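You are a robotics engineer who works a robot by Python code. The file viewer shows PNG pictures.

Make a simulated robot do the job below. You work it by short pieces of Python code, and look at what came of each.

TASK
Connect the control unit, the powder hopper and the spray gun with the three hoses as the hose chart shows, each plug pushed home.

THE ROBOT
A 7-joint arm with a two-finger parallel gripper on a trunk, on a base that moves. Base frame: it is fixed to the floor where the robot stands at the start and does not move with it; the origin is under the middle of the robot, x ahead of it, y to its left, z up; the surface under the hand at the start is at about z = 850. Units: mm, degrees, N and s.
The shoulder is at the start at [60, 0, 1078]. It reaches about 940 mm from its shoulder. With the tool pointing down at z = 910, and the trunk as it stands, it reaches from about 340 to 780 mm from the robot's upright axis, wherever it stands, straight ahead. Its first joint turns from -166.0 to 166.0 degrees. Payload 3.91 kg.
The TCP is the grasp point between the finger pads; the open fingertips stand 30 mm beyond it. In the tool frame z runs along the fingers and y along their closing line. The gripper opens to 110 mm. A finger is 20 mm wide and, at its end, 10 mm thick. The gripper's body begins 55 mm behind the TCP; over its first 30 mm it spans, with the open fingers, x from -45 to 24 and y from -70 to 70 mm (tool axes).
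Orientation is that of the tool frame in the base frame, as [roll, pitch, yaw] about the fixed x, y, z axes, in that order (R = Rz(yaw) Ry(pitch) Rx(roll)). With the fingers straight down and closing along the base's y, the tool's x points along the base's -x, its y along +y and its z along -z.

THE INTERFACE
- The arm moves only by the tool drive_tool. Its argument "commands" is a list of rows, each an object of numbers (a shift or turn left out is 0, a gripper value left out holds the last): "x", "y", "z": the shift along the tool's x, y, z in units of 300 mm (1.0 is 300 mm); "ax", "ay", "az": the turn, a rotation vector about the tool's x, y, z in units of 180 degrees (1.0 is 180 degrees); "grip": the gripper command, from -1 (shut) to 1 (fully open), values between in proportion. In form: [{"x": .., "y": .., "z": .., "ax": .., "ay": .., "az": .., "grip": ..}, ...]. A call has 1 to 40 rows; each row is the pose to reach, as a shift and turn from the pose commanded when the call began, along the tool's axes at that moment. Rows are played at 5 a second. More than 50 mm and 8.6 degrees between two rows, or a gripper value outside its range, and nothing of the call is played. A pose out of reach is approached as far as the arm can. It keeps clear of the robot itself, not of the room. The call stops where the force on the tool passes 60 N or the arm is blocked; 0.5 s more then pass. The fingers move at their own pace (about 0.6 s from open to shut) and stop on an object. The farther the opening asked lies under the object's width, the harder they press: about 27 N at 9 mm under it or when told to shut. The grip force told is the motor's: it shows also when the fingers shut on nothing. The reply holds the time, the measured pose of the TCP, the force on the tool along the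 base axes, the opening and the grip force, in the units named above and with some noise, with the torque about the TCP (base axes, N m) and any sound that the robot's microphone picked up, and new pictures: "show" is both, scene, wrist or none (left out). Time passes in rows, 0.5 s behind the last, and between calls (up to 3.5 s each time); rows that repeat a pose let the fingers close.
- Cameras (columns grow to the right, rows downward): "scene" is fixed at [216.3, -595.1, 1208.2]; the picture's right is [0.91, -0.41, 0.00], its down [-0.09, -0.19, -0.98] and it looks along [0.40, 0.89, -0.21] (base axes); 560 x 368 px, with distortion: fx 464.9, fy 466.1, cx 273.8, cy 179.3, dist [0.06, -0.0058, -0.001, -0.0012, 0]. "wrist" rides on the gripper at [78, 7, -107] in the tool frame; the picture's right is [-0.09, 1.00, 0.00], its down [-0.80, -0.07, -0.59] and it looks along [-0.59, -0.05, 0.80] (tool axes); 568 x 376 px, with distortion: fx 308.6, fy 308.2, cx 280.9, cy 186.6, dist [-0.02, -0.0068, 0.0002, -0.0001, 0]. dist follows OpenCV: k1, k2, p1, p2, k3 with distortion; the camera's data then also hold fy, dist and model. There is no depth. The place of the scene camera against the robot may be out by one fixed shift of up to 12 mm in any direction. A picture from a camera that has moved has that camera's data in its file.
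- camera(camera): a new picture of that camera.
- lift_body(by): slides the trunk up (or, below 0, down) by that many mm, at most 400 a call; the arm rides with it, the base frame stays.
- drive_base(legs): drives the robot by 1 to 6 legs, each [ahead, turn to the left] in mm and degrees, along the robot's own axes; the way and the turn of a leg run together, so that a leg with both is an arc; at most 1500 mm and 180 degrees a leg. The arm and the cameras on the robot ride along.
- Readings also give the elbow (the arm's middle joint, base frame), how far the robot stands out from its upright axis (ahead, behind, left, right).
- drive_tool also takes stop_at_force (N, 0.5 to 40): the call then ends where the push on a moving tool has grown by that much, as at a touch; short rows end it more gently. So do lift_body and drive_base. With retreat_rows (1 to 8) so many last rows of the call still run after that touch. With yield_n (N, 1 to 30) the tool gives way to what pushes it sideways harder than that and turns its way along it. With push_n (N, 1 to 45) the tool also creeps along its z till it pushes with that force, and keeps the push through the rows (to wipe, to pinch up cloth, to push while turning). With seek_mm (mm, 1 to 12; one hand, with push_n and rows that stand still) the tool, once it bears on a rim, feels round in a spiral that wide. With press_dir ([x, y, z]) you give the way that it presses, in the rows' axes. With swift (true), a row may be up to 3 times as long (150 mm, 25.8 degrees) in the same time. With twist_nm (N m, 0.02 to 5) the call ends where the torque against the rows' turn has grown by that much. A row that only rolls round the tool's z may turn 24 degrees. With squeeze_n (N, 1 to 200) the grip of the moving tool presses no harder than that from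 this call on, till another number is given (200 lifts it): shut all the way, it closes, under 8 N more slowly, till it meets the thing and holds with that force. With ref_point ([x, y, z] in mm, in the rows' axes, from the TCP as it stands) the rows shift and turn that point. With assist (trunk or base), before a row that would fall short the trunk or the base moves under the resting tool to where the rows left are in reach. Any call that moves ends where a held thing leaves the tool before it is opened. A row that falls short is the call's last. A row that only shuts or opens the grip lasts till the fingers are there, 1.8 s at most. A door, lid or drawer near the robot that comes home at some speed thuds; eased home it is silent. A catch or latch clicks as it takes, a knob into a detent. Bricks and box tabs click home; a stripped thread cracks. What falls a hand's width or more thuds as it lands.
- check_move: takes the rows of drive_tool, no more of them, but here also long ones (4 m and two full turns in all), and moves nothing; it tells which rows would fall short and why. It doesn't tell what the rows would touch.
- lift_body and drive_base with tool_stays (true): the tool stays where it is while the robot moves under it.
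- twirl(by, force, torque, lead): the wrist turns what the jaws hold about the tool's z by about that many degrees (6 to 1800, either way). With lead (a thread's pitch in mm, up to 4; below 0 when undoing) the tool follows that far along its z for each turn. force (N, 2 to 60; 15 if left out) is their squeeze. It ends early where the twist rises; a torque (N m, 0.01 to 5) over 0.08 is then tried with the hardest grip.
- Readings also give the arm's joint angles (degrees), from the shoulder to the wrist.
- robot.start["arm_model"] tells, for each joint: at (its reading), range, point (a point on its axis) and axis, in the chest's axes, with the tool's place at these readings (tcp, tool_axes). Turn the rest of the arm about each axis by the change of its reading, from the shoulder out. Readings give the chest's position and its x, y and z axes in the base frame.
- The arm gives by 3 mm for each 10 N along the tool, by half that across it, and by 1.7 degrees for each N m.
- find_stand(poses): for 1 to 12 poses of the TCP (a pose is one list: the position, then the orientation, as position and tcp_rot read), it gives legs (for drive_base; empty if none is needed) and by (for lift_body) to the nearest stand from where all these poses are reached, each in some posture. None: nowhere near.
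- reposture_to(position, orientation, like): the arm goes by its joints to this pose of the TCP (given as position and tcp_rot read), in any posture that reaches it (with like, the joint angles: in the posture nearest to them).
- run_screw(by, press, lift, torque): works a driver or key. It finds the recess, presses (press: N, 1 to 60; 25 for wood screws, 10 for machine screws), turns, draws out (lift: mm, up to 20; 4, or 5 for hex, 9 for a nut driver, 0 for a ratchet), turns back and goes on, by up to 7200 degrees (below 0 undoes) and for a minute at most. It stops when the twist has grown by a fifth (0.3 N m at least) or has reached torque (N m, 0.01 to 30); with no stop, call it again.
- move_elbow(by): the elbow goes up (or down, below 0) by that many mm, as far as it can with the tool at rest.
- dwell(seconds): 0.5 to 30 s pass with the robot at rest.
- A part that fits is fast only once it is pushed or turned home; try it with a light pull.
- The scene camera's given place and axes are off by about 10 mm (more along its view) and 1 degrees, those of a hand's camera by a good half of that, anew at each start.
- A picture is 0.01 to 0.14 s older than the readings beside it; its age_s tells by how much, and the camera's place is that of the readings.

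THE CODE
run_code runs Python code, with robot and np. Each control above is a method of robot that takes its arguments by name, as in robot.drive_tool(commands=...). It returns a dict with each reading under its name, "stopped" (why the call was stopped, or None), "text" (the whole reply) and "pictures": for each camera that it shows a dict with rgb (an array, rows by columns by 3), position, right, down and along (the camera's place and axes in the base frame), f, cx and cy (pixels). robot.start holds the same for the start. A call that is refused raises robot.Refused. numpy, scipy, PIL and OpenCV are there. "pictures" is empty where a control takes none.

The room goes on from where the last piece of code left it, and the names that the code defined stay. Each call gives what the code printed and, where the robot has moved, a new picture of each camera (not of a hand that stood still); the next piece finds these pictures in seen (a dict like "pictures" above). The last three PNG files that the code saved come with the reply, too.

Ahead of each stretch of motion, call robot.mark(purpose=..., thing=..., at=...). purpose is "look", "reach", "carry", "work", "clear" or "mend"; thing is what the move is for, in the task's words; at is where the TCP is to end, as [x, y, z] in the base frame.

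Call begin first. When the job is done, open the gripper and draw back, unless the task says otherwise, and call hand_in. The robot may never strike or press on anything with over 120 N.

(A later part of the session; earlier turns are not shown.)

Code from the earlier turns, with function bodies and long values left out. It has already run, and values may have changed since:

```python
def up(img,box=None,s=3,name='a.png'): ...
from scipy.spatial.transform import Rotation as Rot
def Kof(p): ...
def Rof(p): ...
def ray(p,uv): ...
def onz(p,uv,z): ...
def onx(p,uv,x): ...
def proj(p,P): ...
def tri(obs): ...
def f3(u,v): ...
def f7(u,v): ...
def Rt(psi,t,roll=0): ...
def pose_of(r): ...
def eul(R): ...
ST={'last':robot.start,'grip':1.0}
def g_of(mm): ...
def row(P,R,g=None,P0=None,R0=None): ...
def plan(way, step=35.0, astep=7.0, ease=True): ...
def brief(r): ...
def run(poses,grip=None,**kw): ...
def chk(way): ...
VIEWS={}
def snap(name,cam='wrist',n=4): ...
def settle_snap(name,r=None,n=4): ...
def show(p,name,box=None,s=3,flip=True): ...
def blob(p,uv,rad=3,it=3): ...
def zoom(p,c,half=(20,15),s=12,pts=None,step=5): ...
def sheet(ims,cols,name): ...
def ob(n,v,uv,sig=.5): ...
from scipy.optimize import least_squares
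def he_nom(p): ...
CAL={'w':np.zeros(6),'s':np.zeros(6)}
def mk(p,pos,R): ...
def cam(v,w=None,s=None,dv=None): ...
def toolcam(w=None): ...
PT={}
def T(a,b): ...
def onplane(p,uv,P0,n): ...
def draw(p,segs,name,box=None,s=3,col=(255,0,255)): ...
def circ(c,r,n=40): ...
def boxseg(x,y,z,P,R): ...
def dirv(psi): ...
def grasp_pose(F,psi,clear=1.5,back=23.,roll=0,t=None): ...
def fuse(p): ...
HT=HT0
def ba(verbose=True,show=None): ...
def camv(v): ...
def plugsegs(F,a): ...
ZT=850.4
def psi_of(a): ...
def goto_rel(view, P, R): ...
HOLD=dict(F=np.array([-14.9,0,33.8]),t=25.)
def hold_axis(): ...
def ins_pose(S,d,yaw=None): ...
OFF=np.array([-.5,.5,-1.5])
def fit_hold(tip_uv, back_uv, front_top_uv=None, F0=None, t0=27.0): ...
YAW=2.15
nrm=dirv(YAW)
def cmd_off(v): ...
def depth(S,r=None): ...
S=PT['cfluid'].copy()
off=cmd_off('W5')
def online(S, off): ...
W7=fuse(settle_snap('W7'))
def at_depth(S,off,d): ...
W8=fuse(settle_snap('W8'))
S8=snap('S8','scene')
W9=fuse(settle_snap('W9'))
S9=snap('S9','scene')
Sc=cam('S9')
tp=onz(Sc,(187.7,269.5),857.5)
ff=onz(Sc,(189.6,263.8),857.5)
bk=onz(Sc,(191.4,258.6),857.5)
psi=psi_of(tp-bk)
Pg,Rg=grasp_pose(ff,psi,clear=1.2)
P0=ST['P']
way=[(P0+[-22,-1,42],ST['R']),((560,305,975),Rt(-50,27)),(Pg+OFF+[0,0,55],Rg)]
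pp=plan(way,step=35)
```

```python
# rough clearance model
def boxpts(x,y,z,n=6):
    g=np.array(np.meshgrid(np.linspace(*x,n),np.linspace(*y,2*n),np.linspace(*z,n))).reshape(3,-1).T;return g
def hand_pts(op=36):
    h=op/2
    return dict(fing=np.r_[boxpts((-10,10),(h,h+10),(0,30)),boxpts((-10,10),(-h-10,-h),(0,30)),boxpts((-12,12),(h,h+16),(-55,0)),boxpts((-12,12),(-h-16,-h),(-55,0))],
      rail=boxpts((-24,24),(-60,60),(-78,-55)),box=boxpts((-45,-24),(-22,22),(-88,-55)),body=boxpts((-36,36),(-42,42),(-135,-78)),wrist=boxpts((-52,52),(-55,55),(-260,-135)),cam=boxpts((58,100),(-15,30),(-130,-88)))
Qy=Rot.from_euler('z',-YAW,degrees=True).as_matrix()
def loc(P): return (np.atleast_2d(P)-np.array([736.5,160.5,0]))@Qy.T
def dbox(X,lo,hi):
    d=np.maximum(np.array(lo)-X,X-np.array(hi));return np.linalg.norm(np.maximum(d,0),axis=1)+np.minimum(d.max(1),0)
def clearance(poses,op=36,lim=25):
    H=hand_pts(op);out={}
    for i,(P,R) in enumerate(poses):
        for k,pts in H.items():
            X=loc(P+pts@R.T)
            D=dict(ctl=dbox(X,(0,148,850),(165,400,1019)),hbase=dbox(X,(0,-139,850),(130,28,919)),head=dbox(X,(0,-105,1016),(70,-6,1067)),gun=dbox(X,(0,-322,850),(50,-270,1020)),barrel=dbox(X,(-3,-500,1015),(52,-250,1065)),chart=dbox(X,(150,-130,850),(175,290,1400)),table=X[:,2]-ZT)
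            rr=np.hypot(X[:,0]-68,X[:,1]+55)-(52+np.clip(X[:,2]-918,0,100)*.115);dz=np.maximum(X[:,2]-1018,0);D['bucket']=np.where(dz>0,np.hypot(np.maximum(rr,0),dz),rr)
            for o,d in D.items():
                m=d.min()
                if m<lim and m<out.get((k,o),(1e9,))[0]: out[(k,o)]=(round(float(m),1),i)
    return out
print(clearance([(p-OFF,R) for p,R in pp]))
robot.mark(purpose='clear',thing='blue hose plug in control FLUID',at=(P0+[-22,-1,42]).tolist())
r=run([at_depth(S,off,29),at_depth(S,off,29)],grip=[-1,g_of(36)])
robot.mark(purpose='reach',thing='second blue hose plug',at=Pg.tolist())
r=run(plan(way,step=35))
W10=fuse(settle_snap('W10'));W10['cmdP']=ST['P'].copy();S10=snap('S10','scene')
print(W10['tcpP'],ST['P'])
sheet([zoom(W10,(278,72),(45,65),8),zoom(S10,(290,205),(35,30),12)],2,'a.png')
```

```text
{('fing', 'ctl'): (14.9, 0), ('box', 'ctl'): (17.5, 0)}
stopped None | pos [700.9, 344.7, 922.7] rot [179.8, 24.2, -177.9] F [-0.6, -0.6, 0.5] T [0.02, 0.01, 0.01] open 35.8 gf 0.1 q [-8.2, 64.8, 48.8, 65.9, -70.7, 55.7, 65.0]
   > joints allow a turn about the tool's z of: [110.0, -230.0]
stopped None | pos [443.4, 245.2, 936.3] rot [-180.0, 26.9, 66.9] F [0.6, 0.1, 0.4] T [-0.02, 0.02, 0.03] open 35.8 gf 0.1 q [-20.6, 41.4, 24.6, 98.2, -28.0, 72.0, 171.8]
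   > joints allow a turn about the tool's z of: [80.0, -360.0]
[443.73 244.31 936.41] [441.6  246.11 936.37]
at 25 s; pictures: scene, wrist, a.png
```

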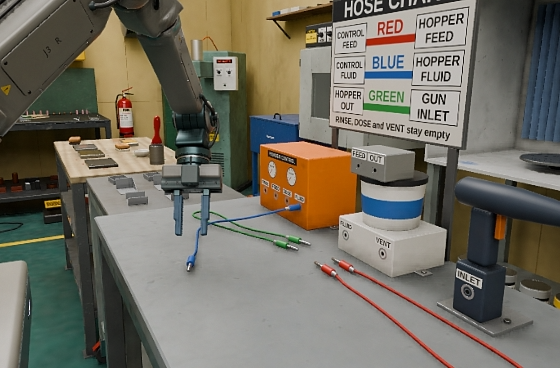

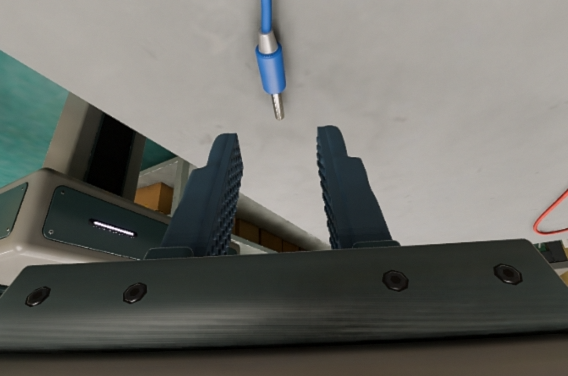

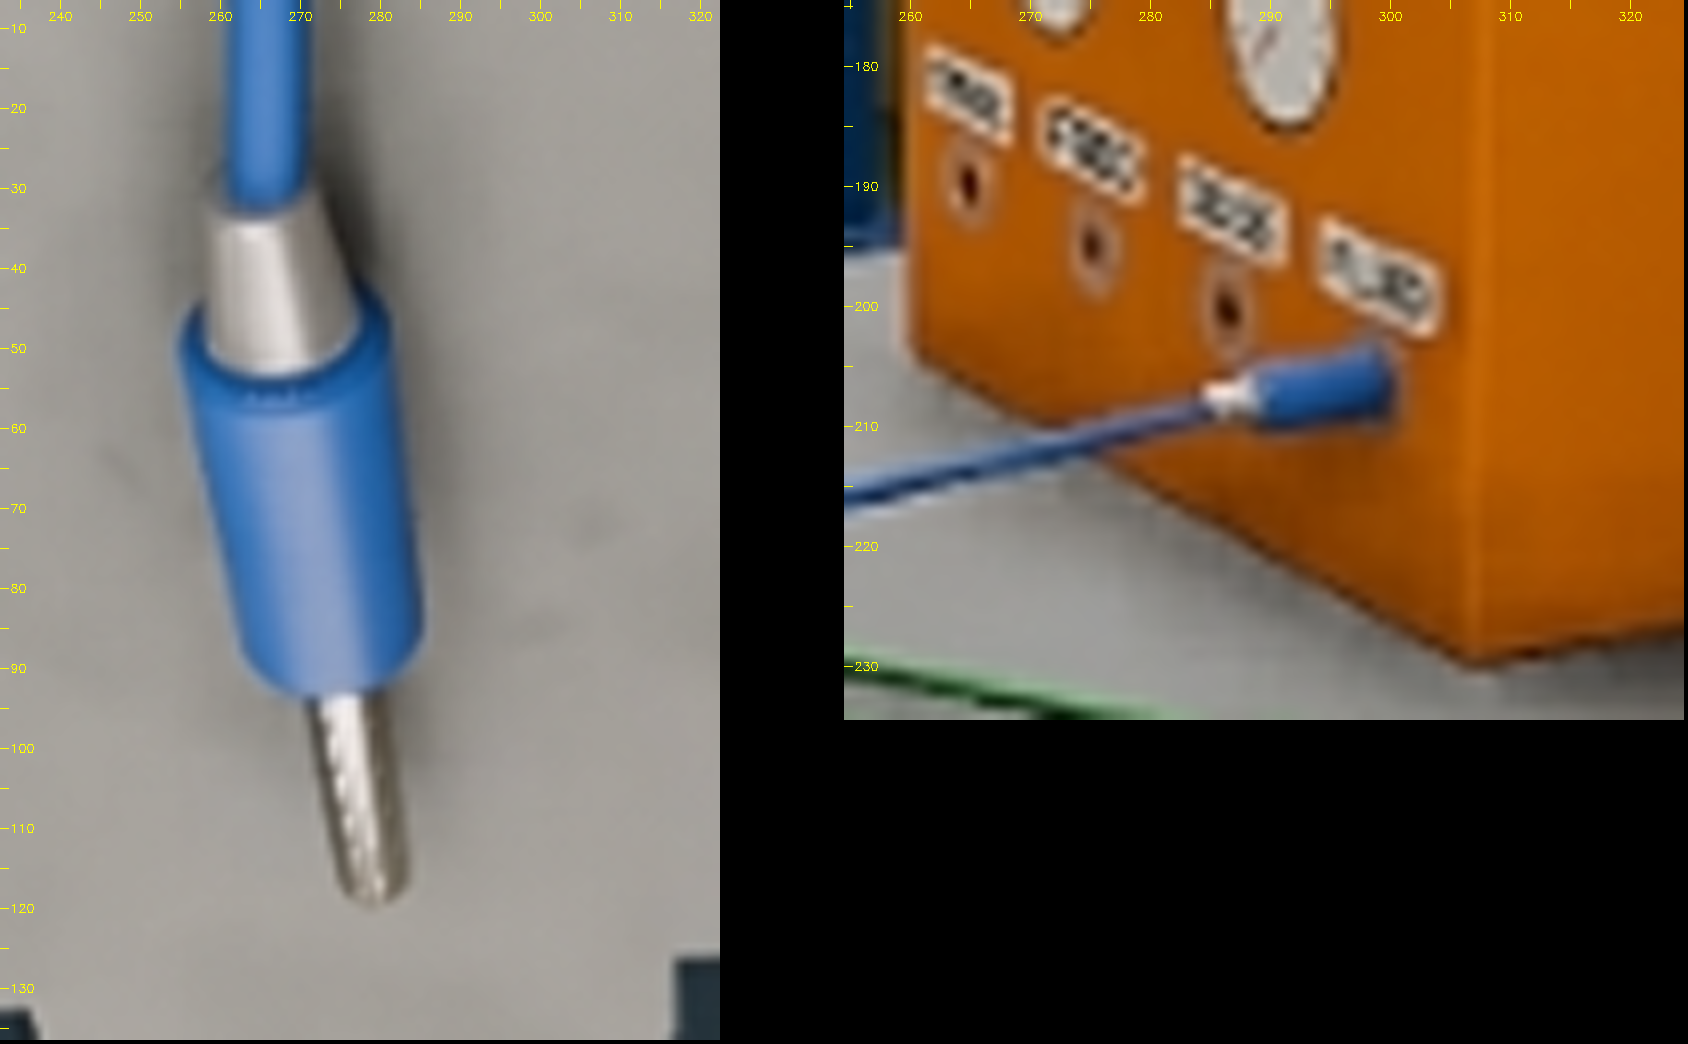

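```python
def fit_lying(v,tip_uv,back_uv,col_uv=None,zc=857.6):
    c=cam(v)
    F0=onz(c,tip_uv,zc);B0=onz(c,back_uv,zc)
    def ax(x): p,e=np.radians(x[3:5]);return np.array([np.cos(p)*np.cos(e),np.sin(p)*np.cos(e),np.sin(e)])
    def res(x):
        F=x[:3];a=ax(x)
        e=[(proj(c,F+30*a)[0]-tip_uv)/.5,(proj(c,F-28*a)[0]-back_uv)/.5,[((F-14*a)[2]-zc)/.7,x[4]/3.]]
        if col_uv is not None:e.append((proj(c,F-38*a)[0]-col_uv)/.8)
        return np.concatenate(e)
    o=least_squares(res,np.r_[(F0+B0)/2,psi_of(F0-B0),0]);print('lying',o.x,'cost',round(o.cost,2))
    return o.x[:3],ax(o.x)
F,a=fit_lying('W10',(279.3,117),(267.8,47.6),(265.3,29))
psi=psi_of(a);Pg,Rg=grasp_pose(F,psi,clear=1.2,back=23.5)
off=cmd_off('W10');print(off,Pg)
chk([(Pg+off,Rg)])
draw(cam('W10'),plugsegs(F,a),'a.png',(235,10,320,135),8)
```

```text
lying [ 431.82  220.85  857.38 -112.04   -1.01] cost 1.75
[-2.14  1.8  -0.04] [442.4  247.   882.87]
every row is in reach
at 25 s; pictures: scene, wrist, a.png
```

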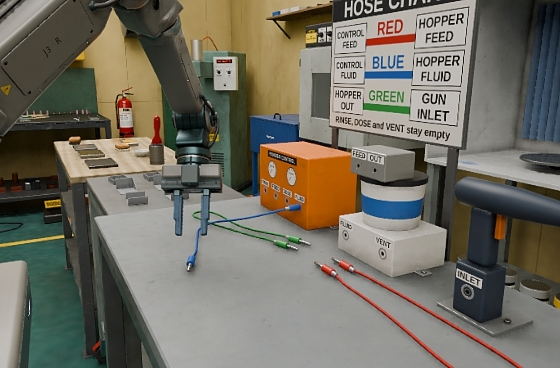

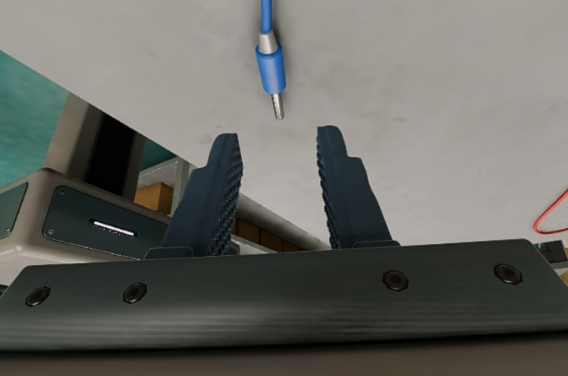

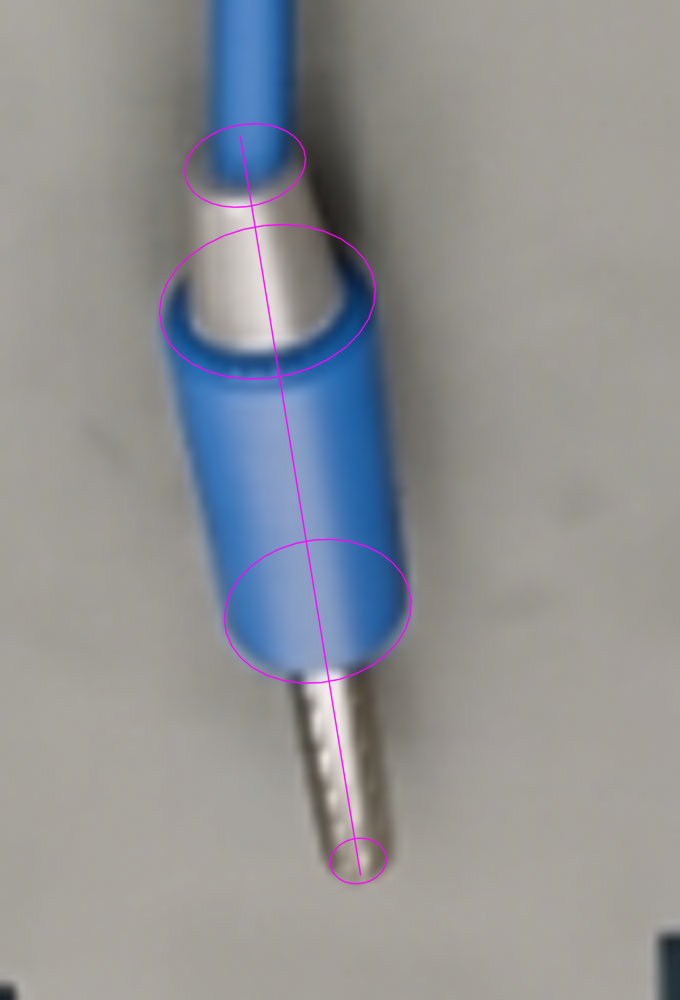

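```python
def descend_grip(Pg,Rg,off,name):
    r=run(plan([(Pg+off,Rg)],step=12),stop_at_force=4)
    if r['stopped'] is not None:
        print('TOUCH');return None
    r=run([(ST['P'],ST['R'])],grip=[-1.])
    W=fuse(settle_snap(name));W['cmdP']=ST['P'].copy();print(W['tcpP'])
    return W
off[2]=-0.7
W11=descend_grip(Pg,Rg,off,'W11')
P,R=W11['tcpP'],W11['tcpR'];F0=R.T@(F-P);a0=R.T@a;t0=np.degrees(np.arctan2(a0[2],-a0[0]));print(F0,t0)
sheet([zoom(W11,(278,160),(35,50),11)],1,'a.png')
```

```text
stopped None | pos [442.9, 248.9, 883.0] rot [-179.9, 27.0, 68.0] F [0.0, -0.1, -0.5] T [0.03, 0.01, -0.03] open 35.8 gf 0.0 q [-31.4, 45.0, 10.1, 98.3, -21.7, 63.7, 166.4]
   > joints allow a turn about the tool's z of: [70.0, -360.0]
stopped None | pos [442.2, 249.3, 881.9] rot [-179.9, 27.0, 68.0] F [-0.3, 0.3, 0.0] T [-0.01, -0.01, 0.03] open 12.5 gf 26.9 q [-31.4, 45.1, 10.1, 98.3, -21.7, 63.6, 166.4]
   > mean force: [0.03, -0.03, -0.11]
   > joints allow a turn about the tool's z of: [70.0, -360.0]
[442.43 248.65 882.1 ]
[-15.28   0.59  35.54] 28.030655314292588
at 28 s; pictures: scene, wrist, a.png
```

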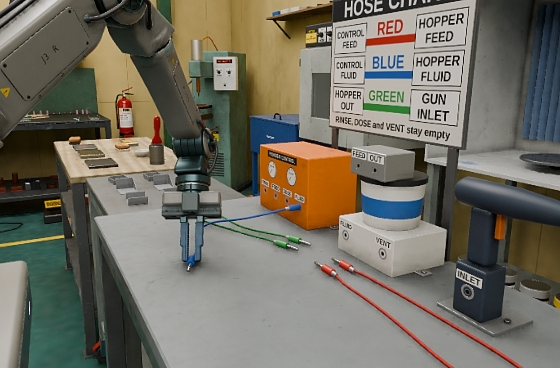

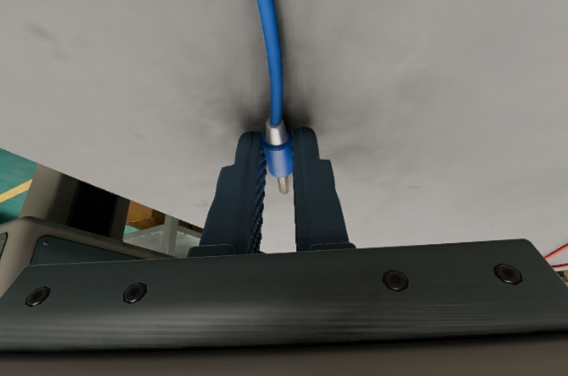

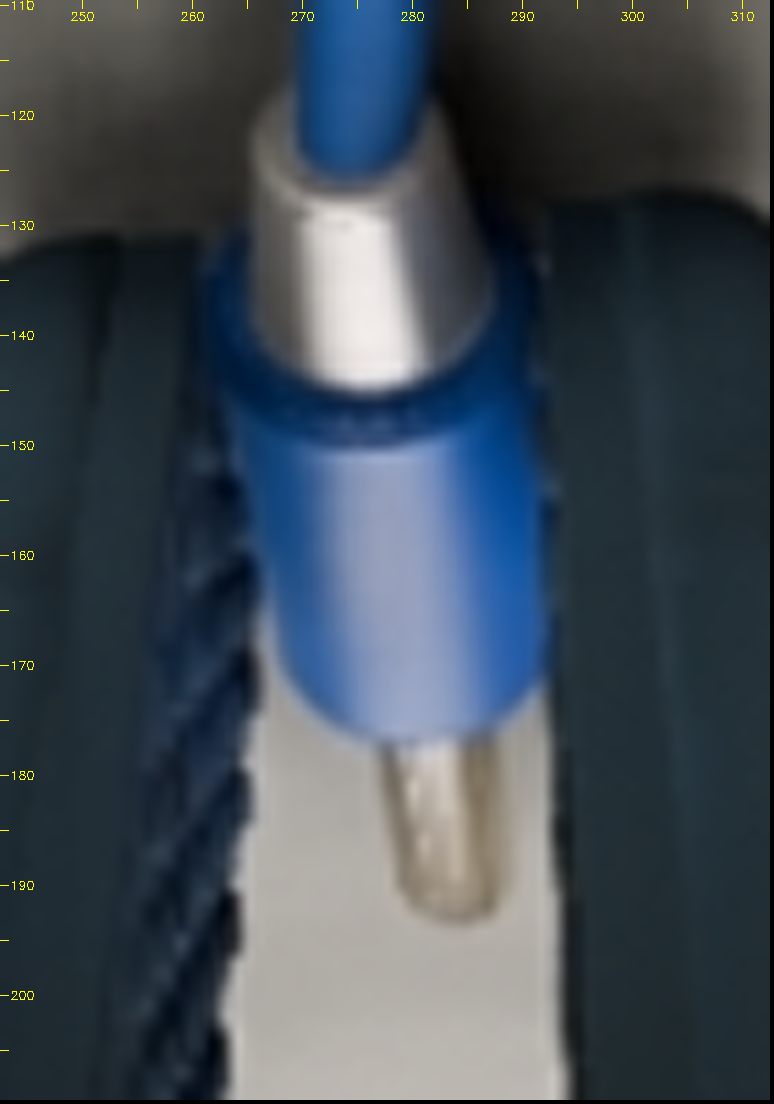

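```python
F0[1]=0
x=fit_hold((283.6,190.1),(276.2,136.6),F0=F0,t0=t0);HOLD.update(F=x[:3],t=x[3])
S=PT['hfluid'].copy();OFF=np.array([-1.8,1.,-1.])
Pi,Ri=ins_pose(S,22);P0=ST['P']
way=[(P0+[6,-3,35],Rt(-104,27)),((545,178,935),Rt(-42,27)),(Pi+OFF,Ri)]
pp=plan(way,step=30);print(len(pp),clearance([(p-OFF,R) for p,R in pp]+[ins_pose(S,-30)],13));chk(pp)
robot.mark(purpose='carry',thing='blue hose plug to hopper FLUID',at=ins_pose(S,0)[0].tolist())
r=run(pp)
W12=fuse(settle_snap('W12'));W12['cmdP']=ST['P'].copy();S12=snap('S12','scene')
print(W12['tcpP'],ST['P'])
P,R=W12['tcpP'],W12['tcpR']
a1=draw(cam('W12'),plugsegs(P+R@HOLD['F'],R@hold_axis()),None,(240,110,330,240),8)
sheet([a1,zoom(W12,(285,175),(45,65),8)],2,'b.png')
print(proj(cam('W12'),[S,PT['vent']]))
```

```text
hold [-14.87  -0.24  35.67  28.2   -0.79] cost 0.38123277559119834
19 {('fing', 'table'): (11.5, 0), ('fing', 'hbase'): (7.0, 19)}
every row is in reach
stopped None | pos [655.0, 158.4, 912.9] rot [179.7, 28.4, -178.1] F [0.5, 0.2, -1.1] T [-0.01, 0.02, -0.01] open 12.5 gf 26.8 q [-4.2, 41.2, 17.6, 101.6, -61.6, 19.8, 68.5]
   > joints allow a turn about the tool's z of: [210.0, -250.0]
[655.13 158.16 913.33] [652.79 158.62 911.77]
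[[285.73 201.72]
 [126.42 212.37]]
at 33 s; pictures: scene, wrist, b.png
```

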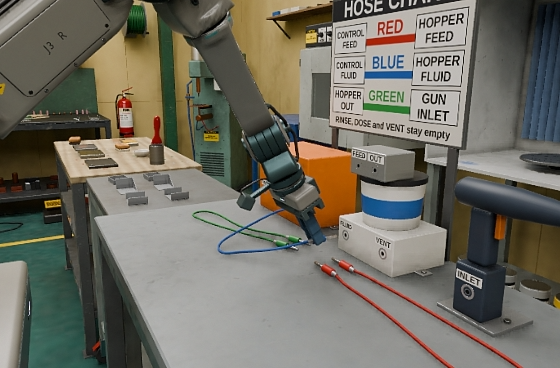

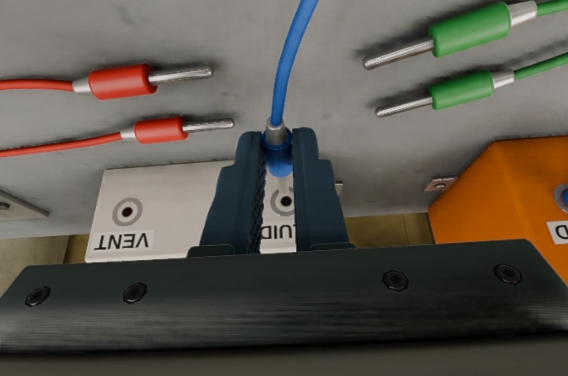

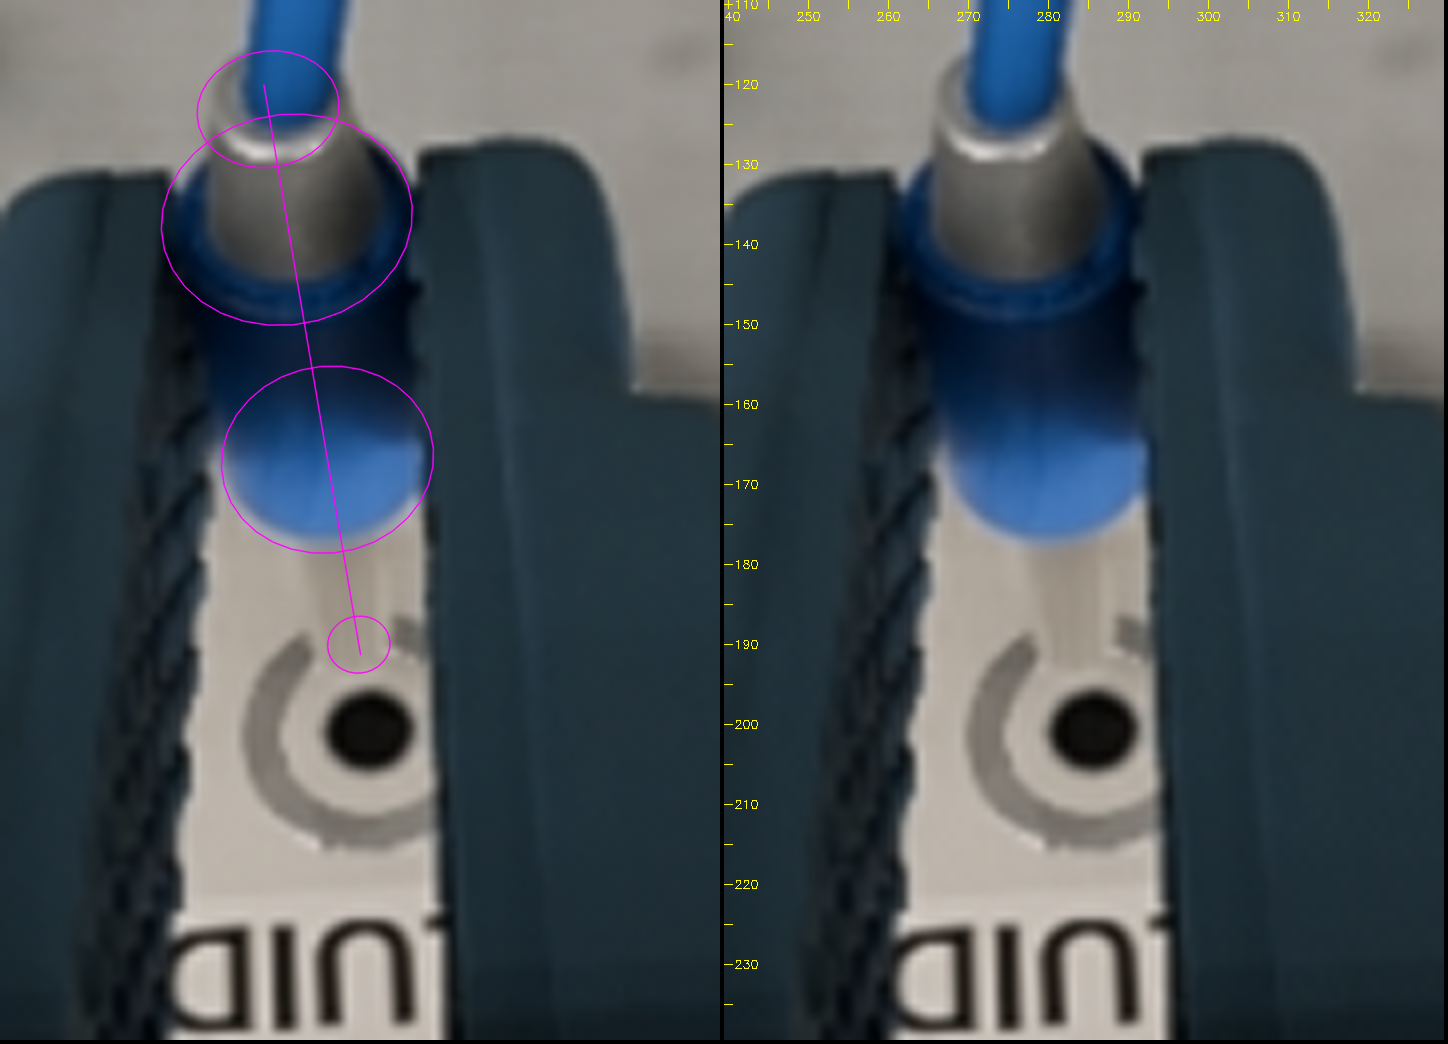

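```python
HOLD['F']=x[:3]+np.array([0,30*np.radians(x[4]),0])
for n,uv,rad in [('hfluid',(285.6,200.8),7),('vent',(127,212),7)]:
    b=blob(W12,uv,rad);ob(n,'W12',b,.25);print(n,b)
ba(False,show=['hfluid','vent','hfeed','hout','inlet','cfeed','W12'])
def check_align(v,S):
    p=VIEWS[v];P,R=p['tcpP']+CAL['dv'][v][:3],Rot.from_rotvec(np.radians(CAL['dv'][v][3:])).as_matrix()@p['tcpR']
    # socket in the tool frame as this picture shows it
    c=camv(v);St=R.T@(S-(c['position']-R@(HT+CAL['w'][:3])))
    tip=HOLD['F']+30*hold_axis()
    e=Rot.from_euler('z',-YAW,degrees=True).apply(R@(St-tip));print('socket - tip (along, left, up)',e)
    Sc=ST['P']+ST['R']@tip+R@(St-tip)   # socket in the commanded frame
    return Sc-S
def insert(S,off,name):
    d0=float((ST['P']-off+ST['R']@(HOLD['F']+30*hold_axis())-S)@nrm)
    ds=[d for d in (-20,-15,-10,-6,-3,0,3,6,9,12) if d>d0+2]
    r=run([at_depth(S,off,d) for d in ds],stop_at_force=6)
    print('tip rel socket',depth(S))
    if r['stopped'] is not None:
        online(S,off);return False
    r=run([at_depth(S,off,d) for d in (15,18,21,24,27,29.5,32,34.5)],stop_at_force=22)
    print('tip rel socket',depth(S))
    if r['stopped'] is not None:
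        online(S,off);return False
    VIEWS[name+'p']=fuse(settle_snap(name+'p'))
    if 'snap' not in r['text']: return False
    f=-np.dot(r['ft_force'],nrm);dn=34.5-f/2.4;print('push',f,'neutral',dn);ST['dn']=dn
    r=run([at_depth(S,off,d) for d in ((34.5+dn)/2,dn,dn-2.2,dn-2.2,dn-2.2)])
    print('tip rel socket',depth(S))
    return True
S=PT['hfluid'].copy();off=check_align('W12',S);print(off,cmd_off('W12'))
robot.mark(purpose='work',thing='blue hose plug into hopper FLUID',at=ins_pose(S,-30)[0].tolist())
ok=insert(S,off,'W13');print(ok)
W13=fuse(settle_snap('W13'));S13=snap('S13','scene')
sheet([zoom(W13,(283,165),(45,50),8),zoom(S13,(335,232),(35,30),12)],2,'a.png')
```

```text
hfluid (np.float64(285.69), np.float64(200.83))
vent (np.float64(126.7), np.float64(211.58))
cost 24.9 w [-4.1   1.77  6.76  0.26 -0.43 -0.1 ] [0.45 0.31 0.63 0.1  0.15 0.1 ] s [ 6.12 10.16 -5.25 -0.68  0.2  -0.97] f [ 9.54  1.01 29.8 ]
vent [740.95  48.32 887.98] [0.89 0.64 0.86]
hfluid [736.52 160.42 888.07] [0.79 0.51 0.75]
hfeed [ 737.73  128.38 1036.02] [1.08 0.67 0.81]
hout [ 739.61   80.48 1035.67] [1.06 0.69 0.83]
cfeed [725.58 465.18 899.75] [1.97 1.57 1.23]
inlet [ 747.79 -135.19  894.72] [1.21 0.92 1.17]
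W12 {'vent': [-0.0, -0.0], 'hfluid': [0.0, 0.0]} [ 0.02 -0.02  0.26  0.   -0.02 -0.01]
socket - tip (along, left, up) [21.3  -0.11 -1.46]
[-2.5   0.49 -2.17] [-2.36  0.48 -1.82]
stopped None | pos [686.7, 159.6, 911.8] rot [179.9, 28.5, -178.1] F [-5.3, 0.8, 2.6] T [-0.01, 0.0, -0.02] open 12.5 gf 26.9 q [-0.8, 45.7, 22.3, 94.3, -60.0, 24.2, 63.0]
   > joints allow a turn about the tool's z of: [210.0, -240.0]
tip rel socket [10.26  0.22 -0.37]
stopped None | pos [706.5, 159.9, 911.8] rot [180.0, 27.5, -178.2] F [-10.7, -1.5, 0.6] T [0.01, 0.29, -0.01] open 12.5 gf 26.8 q [0.8, 48.6, 25.1, 89.0, -57.0, 27.8, 57.7]
   > joints allow a turn about the tool's z of: [200.0, -240.0]
   > heard: snap
tip rel socket [29.63 -0.41 -1.41]
push 10.74874124067521 neutral 30.02135781638533
stopped None | pos [706.5, 158.5, 912.5] rot [179.8, 28.3, -178.0] F [3.0, 1.6, 0.5] T [0.04, 0.07, 0.03] open 12.5 gf 26.6 q [0.3, 48.0, 24.1, 90.1, -57.9, 26.4, 58.9]
   > mean force: [3.13, 1.47, 1.04]
   > joints allow a turn about the tool's z of: [210.0, -240.0]
tip rel socket [29.93 -1.43  0.12]
True
at 38 s; pictures: scene, wrist, a.png
```

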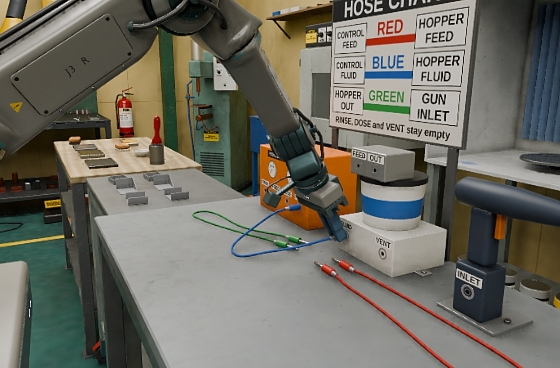

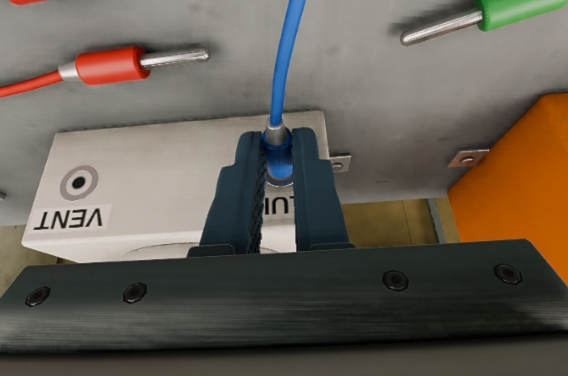

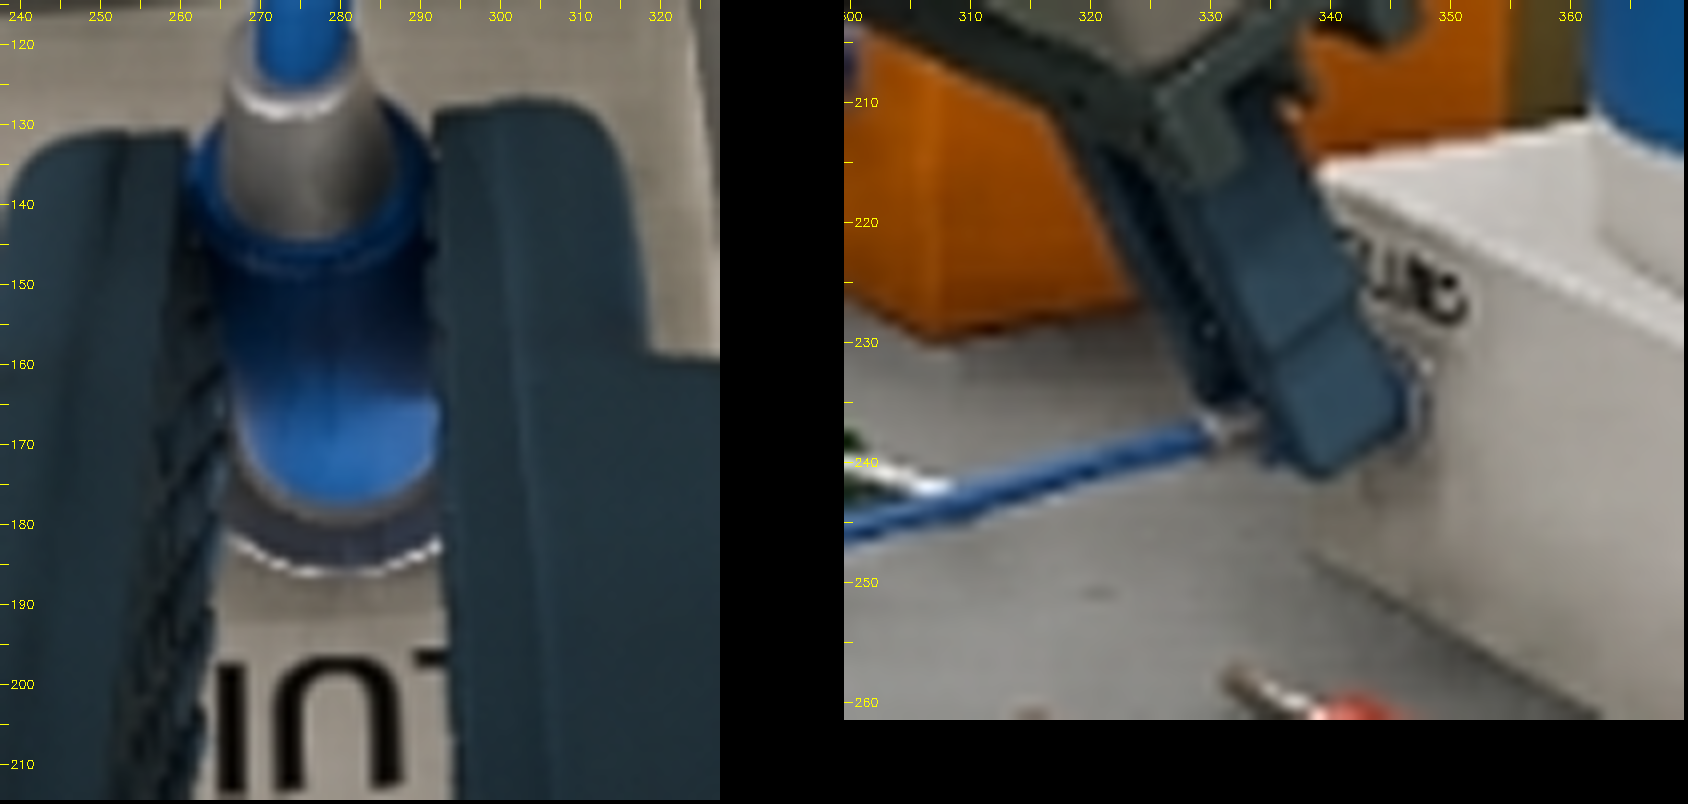

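```python
a=PT['r1t']-PT['r1c'];psi=psi_of(a);F=PT['r1t']-30*dirv(psi);Pg,Rg=grasp_pose(F,psi,clear=1.2,back=23.5);print(psi,F,Pg)
OFF=np.array([-2.2,.5,-1.3]);P0=ST['P']
way=[(P0+[-25,-1,42],ST['R']),((648,118,958),Rt(42,27)),(Pg+OFF+[0,0,55],Rg)]
pp=plan(way,step=35);print(len(pp),clearance([(p-OFF,R) for p,R in pp]+[(Pg,Rg)]));chk(pp+[(Pg+OFF,Rg)])
def release(S,off,op=36):
    dn=ST['dn'];return run([at_depth(S,off,dn),at_depth(S,off,dn)],grip=[-1,g_of(op)])
robot.mark(purpose='clear',thing='blue hose plug in hopper FLUID',at=(P0+[-25,-1,42]).tolist())
release(S,off)
robot.mark(purpose='reach',thing='red hose plug',at=Pg.tolist())
r=run(plan(way,step=35))
W14=fuse(settle_snap('W14'));W14['cmdP']=ST['P'].copy();S14=snap('S14','scene')
print(W14['tcpP'],ST['P'])
sheet([zoom(W14,(278,72),(45,65),8),zoom(W14,(200,72),(45,65),8)],2,'a.png');show(W14,'b.png')
```

```text
92.67152775105868 [649.13 100.09 857.14] [650.44  71.91 882.87]
17 {('fing', 'hbase'): (15.0, 0), ('fing', 'table'): (1.2, 17)}
every row is in reach
stopped None | pos [706.8, 158.8, 911.6] rot [179.8, 28.3, -178.0] F [0.4, -0.2, -0.5] T [0.01, 0.02, -0.04] open 35.6 gf 0.0 q [0.3, 48.2, 24.1, 89.8, -57.8, 26.5, 58.7]
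   > joints allow a turn about the tool's z of: [210.0, -240.0]
stopped None | pos [651.1, 71.1, 937.9] rot [180.0, 27.3, -87.5] F [0.0, -0.1, -0.1] T [0.01, 0.02, 0.03] open 35.6 gf 0.0 q [40.2, 72.3, 74.7, 83.0, -45.6, 63.2, -62.6]
   > joints allow a turn about the tool's z of: [290.0, -120.0]
[651.3   70.97 937.45] [648.24  72.41 936.57]
at 43 s; pictures: scene, wrist, a.png, b.png
```

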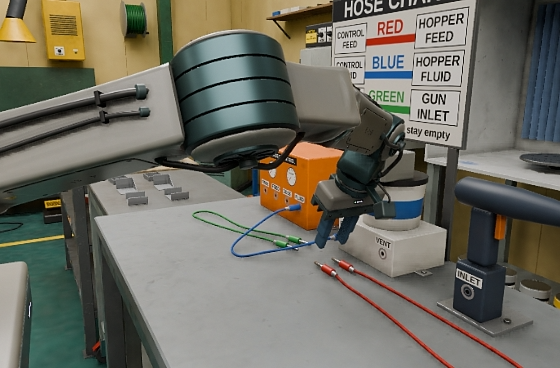

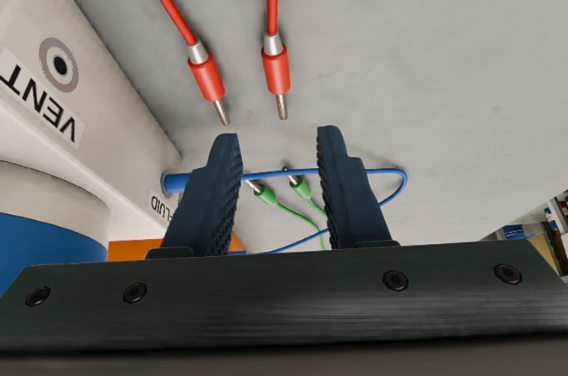

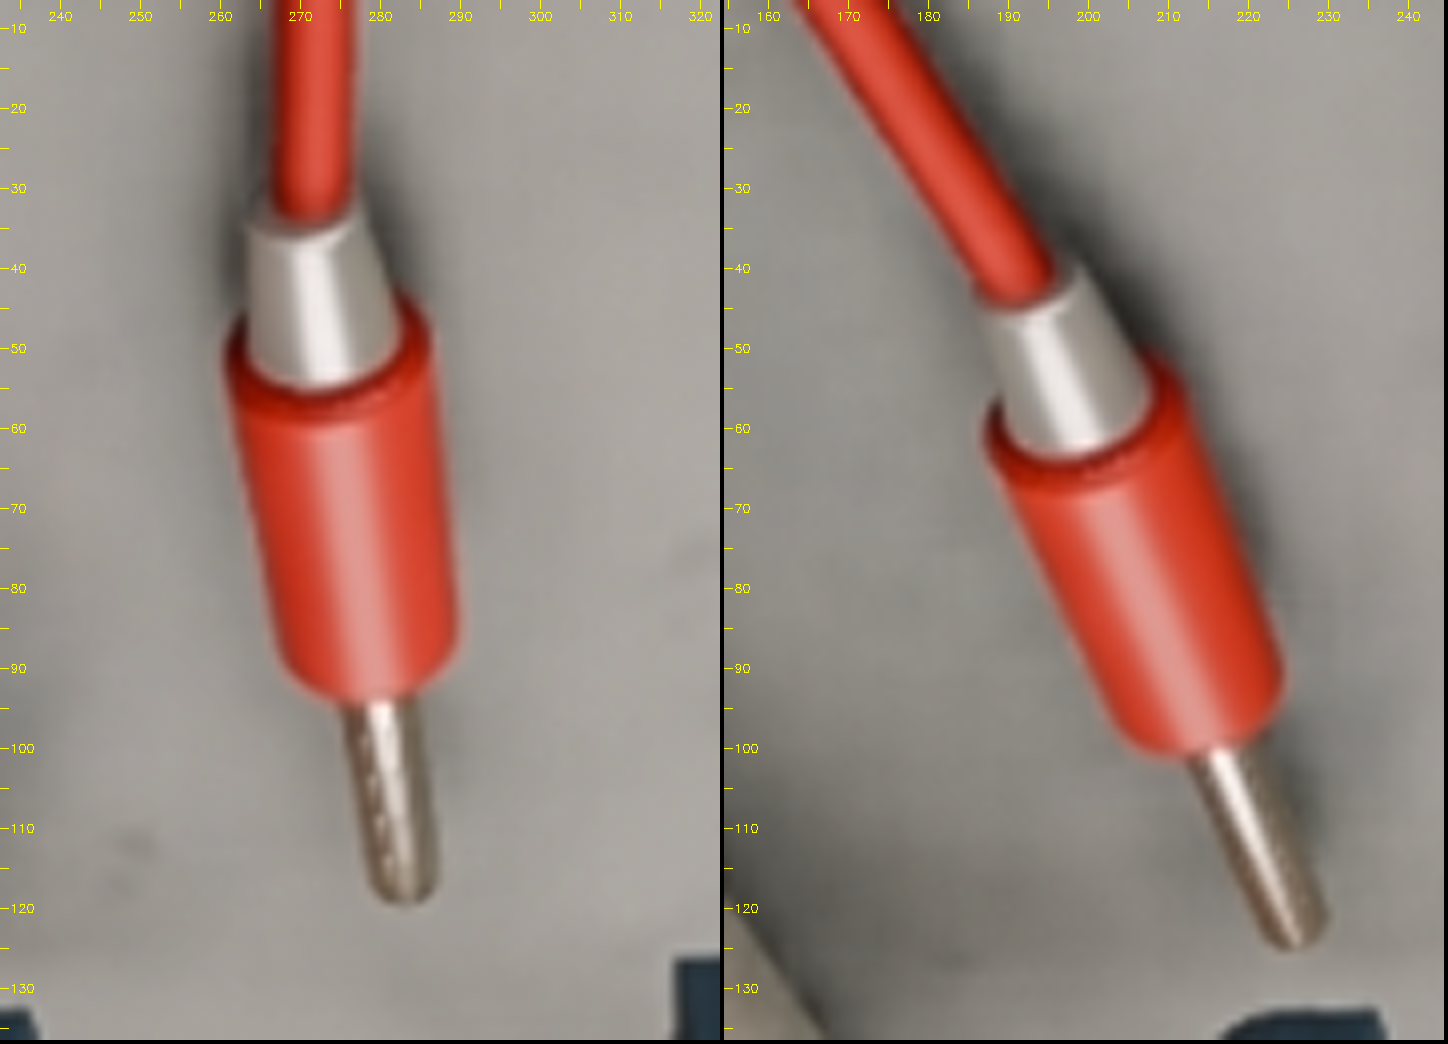

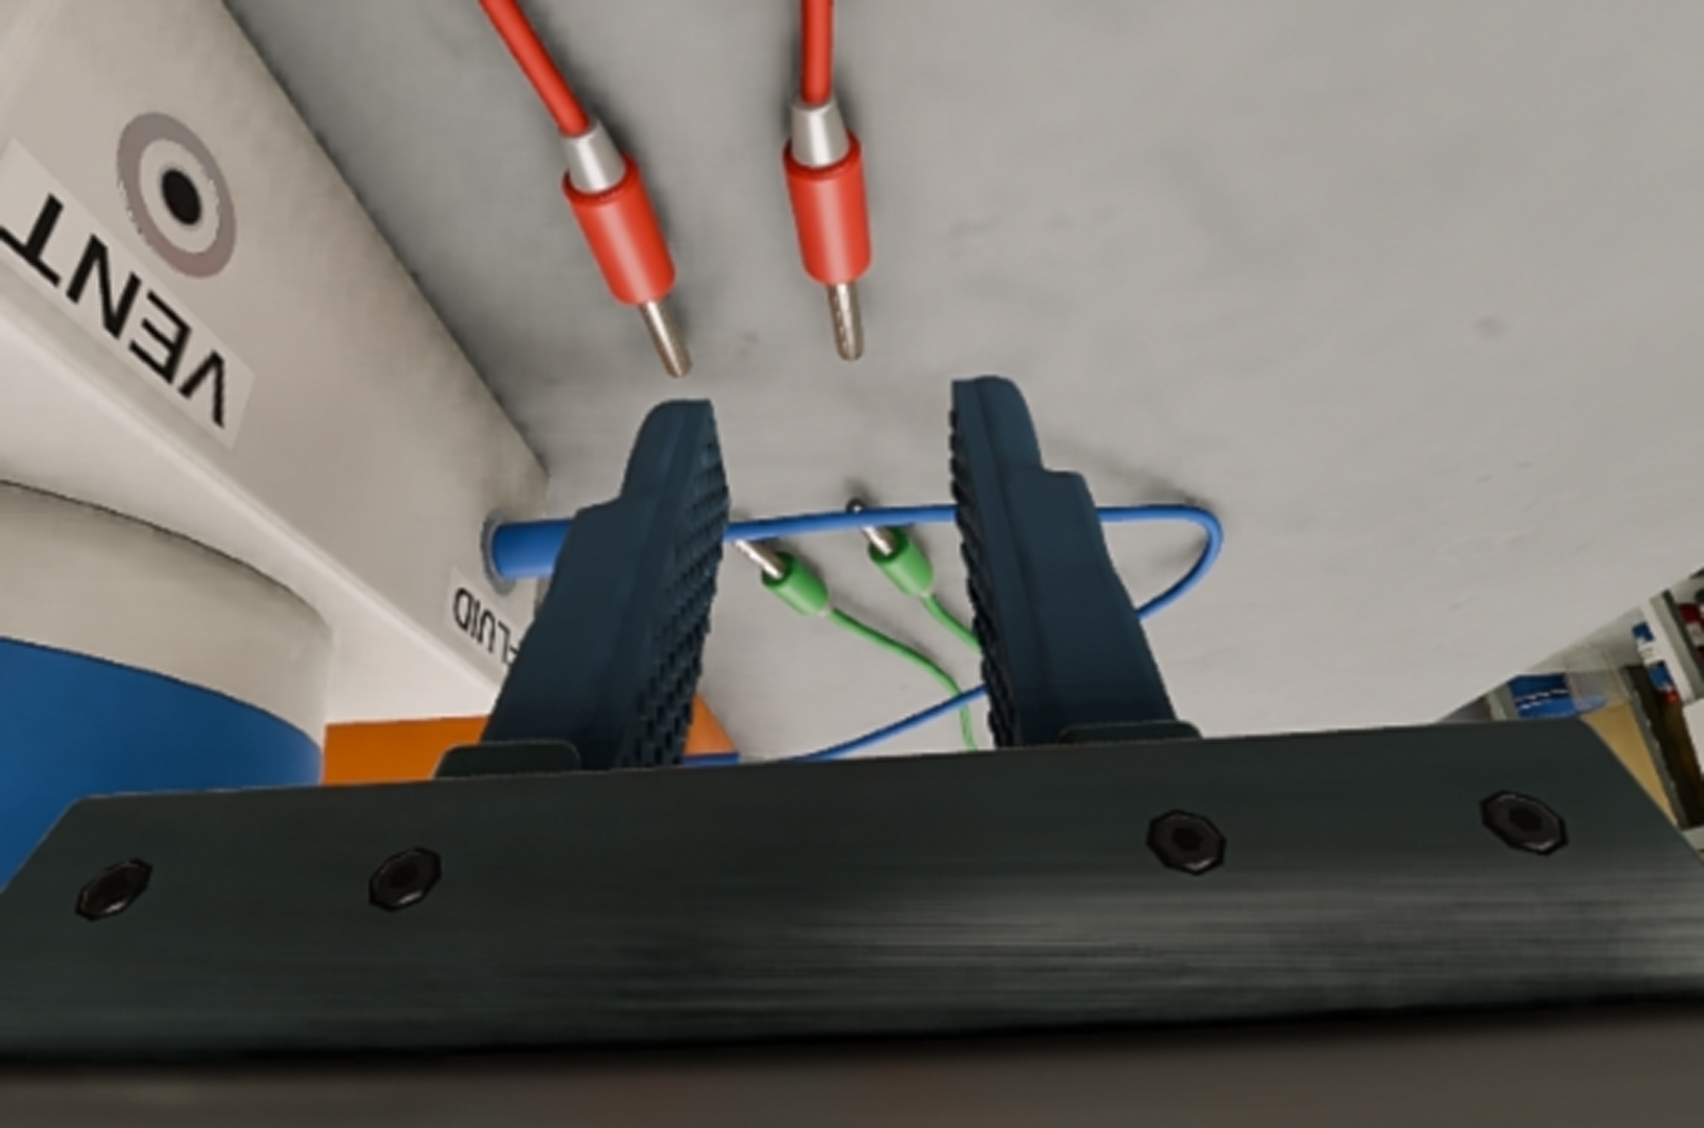

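```python
print(ST['last']['elbow'])
ob('vent','W14',blob(W14,f3(181,197),10),.4);ob('r1t','W14',(283,117),.8);ob('r1c','W14',(270.7,31),.9);ob('r2t','W14',(225.7,122.3),.8);ob('r2c','W14',(192,41),.9)
ba(False,show=['vent','r1t','r1c','r2t','r2c','W14','hfeed','hout','cfeed','inlet'])
def fit_lying(v,tip_uv,back_uv,col_uv=None,zc=857.6):
    c=camv(v)
    F0=onz(c,tip_uv,zc);B0=onz(c,back_uv,zc)
    def ax(x): p,e=np.radians(x[3:5]);return np.array([np.cos(p)*np.cos(e),np.sin(p)*np.cos(e),np.sin(e)])
    def res(x):
        F=x[:3];a=ax(x)
        e=[(proj(c,F+30*a)[0]-tip_uv)/.5,(proj(c,F-28*a)[0]-back_uv)/.5,[((F-14*a)[2]-zc)/.7,x[4]/3.]]
        if col_uv is not None:e.append((proj(c,F-38*a)[0]-col_uv)/.8)
        return np.concatenate(e)
    o=least_squares(res,np.r_[(F0+B0)/2,psi_of(F0-B0),0]);print('lying',o.x,'cost',round(o.cost,2))
    return o.x[:3],ax(o.x)
F2,a2=fit_lying('W14',(225.7,122.3),(199.3,58),(192,41))
F,a=fit_lying('W14',(283,117),(273.3,49.3),(270.7,31))
psi=psi_of(a);Pg,Rg=grasp_pose(F,psi,clear=1.2,back=23.5)
off=cmd_off('W14');print(off,Pg)
W15=descend_grip(Pg,Rg,off,'W15');print(ST['last']['elbow'])
P,R=W15['tcpP'],W15['tcpR'];F0=R.T@(F-P);a0=R.T@a;t0=np.degrees(np.arctan2(a0[2],-a0[0]));print(F0,t0)
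sheet([zoom(W15,(278,160),(35,50),11)],1,'a.png')
```

```text
[364.8, -208.5, 1182.3]
cost 26.4 w [-4.09  1.8   6.66  0.26 -0.43 -0.09] [0.4  0.31 0.57 0.1  0.12 0.09] s [ 6.16 10.07 -5.32 -0.67  0.2  -0.96] f [ 9.54  1.02 29.74]
vent [740.61  48.47 888.02] [0.59 0.52 0.69]
hfeed [ 737.73  128.39 1035.96] [0.96 0.63 0.74]
hout [ 739.61   80.48 1035.61] [0.93 0.64 0.76]
cfeed [725.53 465.19 899.72] [1.88 1.54 1.17]
inlet [ 747.77 -135.22  894.65] [1.02 0.81 1.04]
r1t [647.69 129.95 856.95] [0.65 0.69 0.8 ]
r1c [651.59  62.46 856.88] [0.65 0.66 0.91]
r2t [688.01 132.68 856.71] [0.69 0.72 0.84]
r2c [691.53  64.71 857.76] [0.68 0.65 0.9 ]
W14 {'vent': [-0.1, -0.0], 'r1t': [-0.1, 0.2], 'r1c': [0.2, 0.2], 'r2t': [0.0, 0.1], 'r2c': [0.4, -0.0]} [-0.01 -0.01  0.34  0.03  0.01 -0.01]
lying [689.54 102.9  857.29  92.91  -1.35] cost 1.89
lying [649.39 100.07 857.38  93.37  -1.02] cost 2.09
[-3.04  1.45 -1.21] [651.05  71.91 882.87]
stopped None | pos [649.5, 72.8, 882.9] rot [179.9, 27.1, -86.6] F [-0.3, -0.9, 0.2] T [0.0, 0.0, -0.01] open 35.6 gf 0.0 q [39.3, 76.9, 71.7, 83.2, -48.8, 59.7, -64.1]
   > joints allow a turn about the tool's z of: [300.0, -120.0]
stopped None | pos [649.5, 72.7, 882.9] rot [179.9, 27.1, -86.6] F [-0.3, 0.0, -0.2] T [0.03, -0.01, -0.01] open 12.6 gf 26.7 q [39.3, 76.9, 71.7, 83.2, -48.8, 59.7, -64.2]
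   > mean force: [-0.29, 0.11, -0.05]
   > joints allow a turn about the tool's z of: [300.0, -120.0]
[650.31  72.74 882.92]
[373.1, -208.2, 1150.0]
[-12.64  -0.77  35.2 ] 28.213934150424272
at 46 s; pictures: scene, wrist, a.png
```

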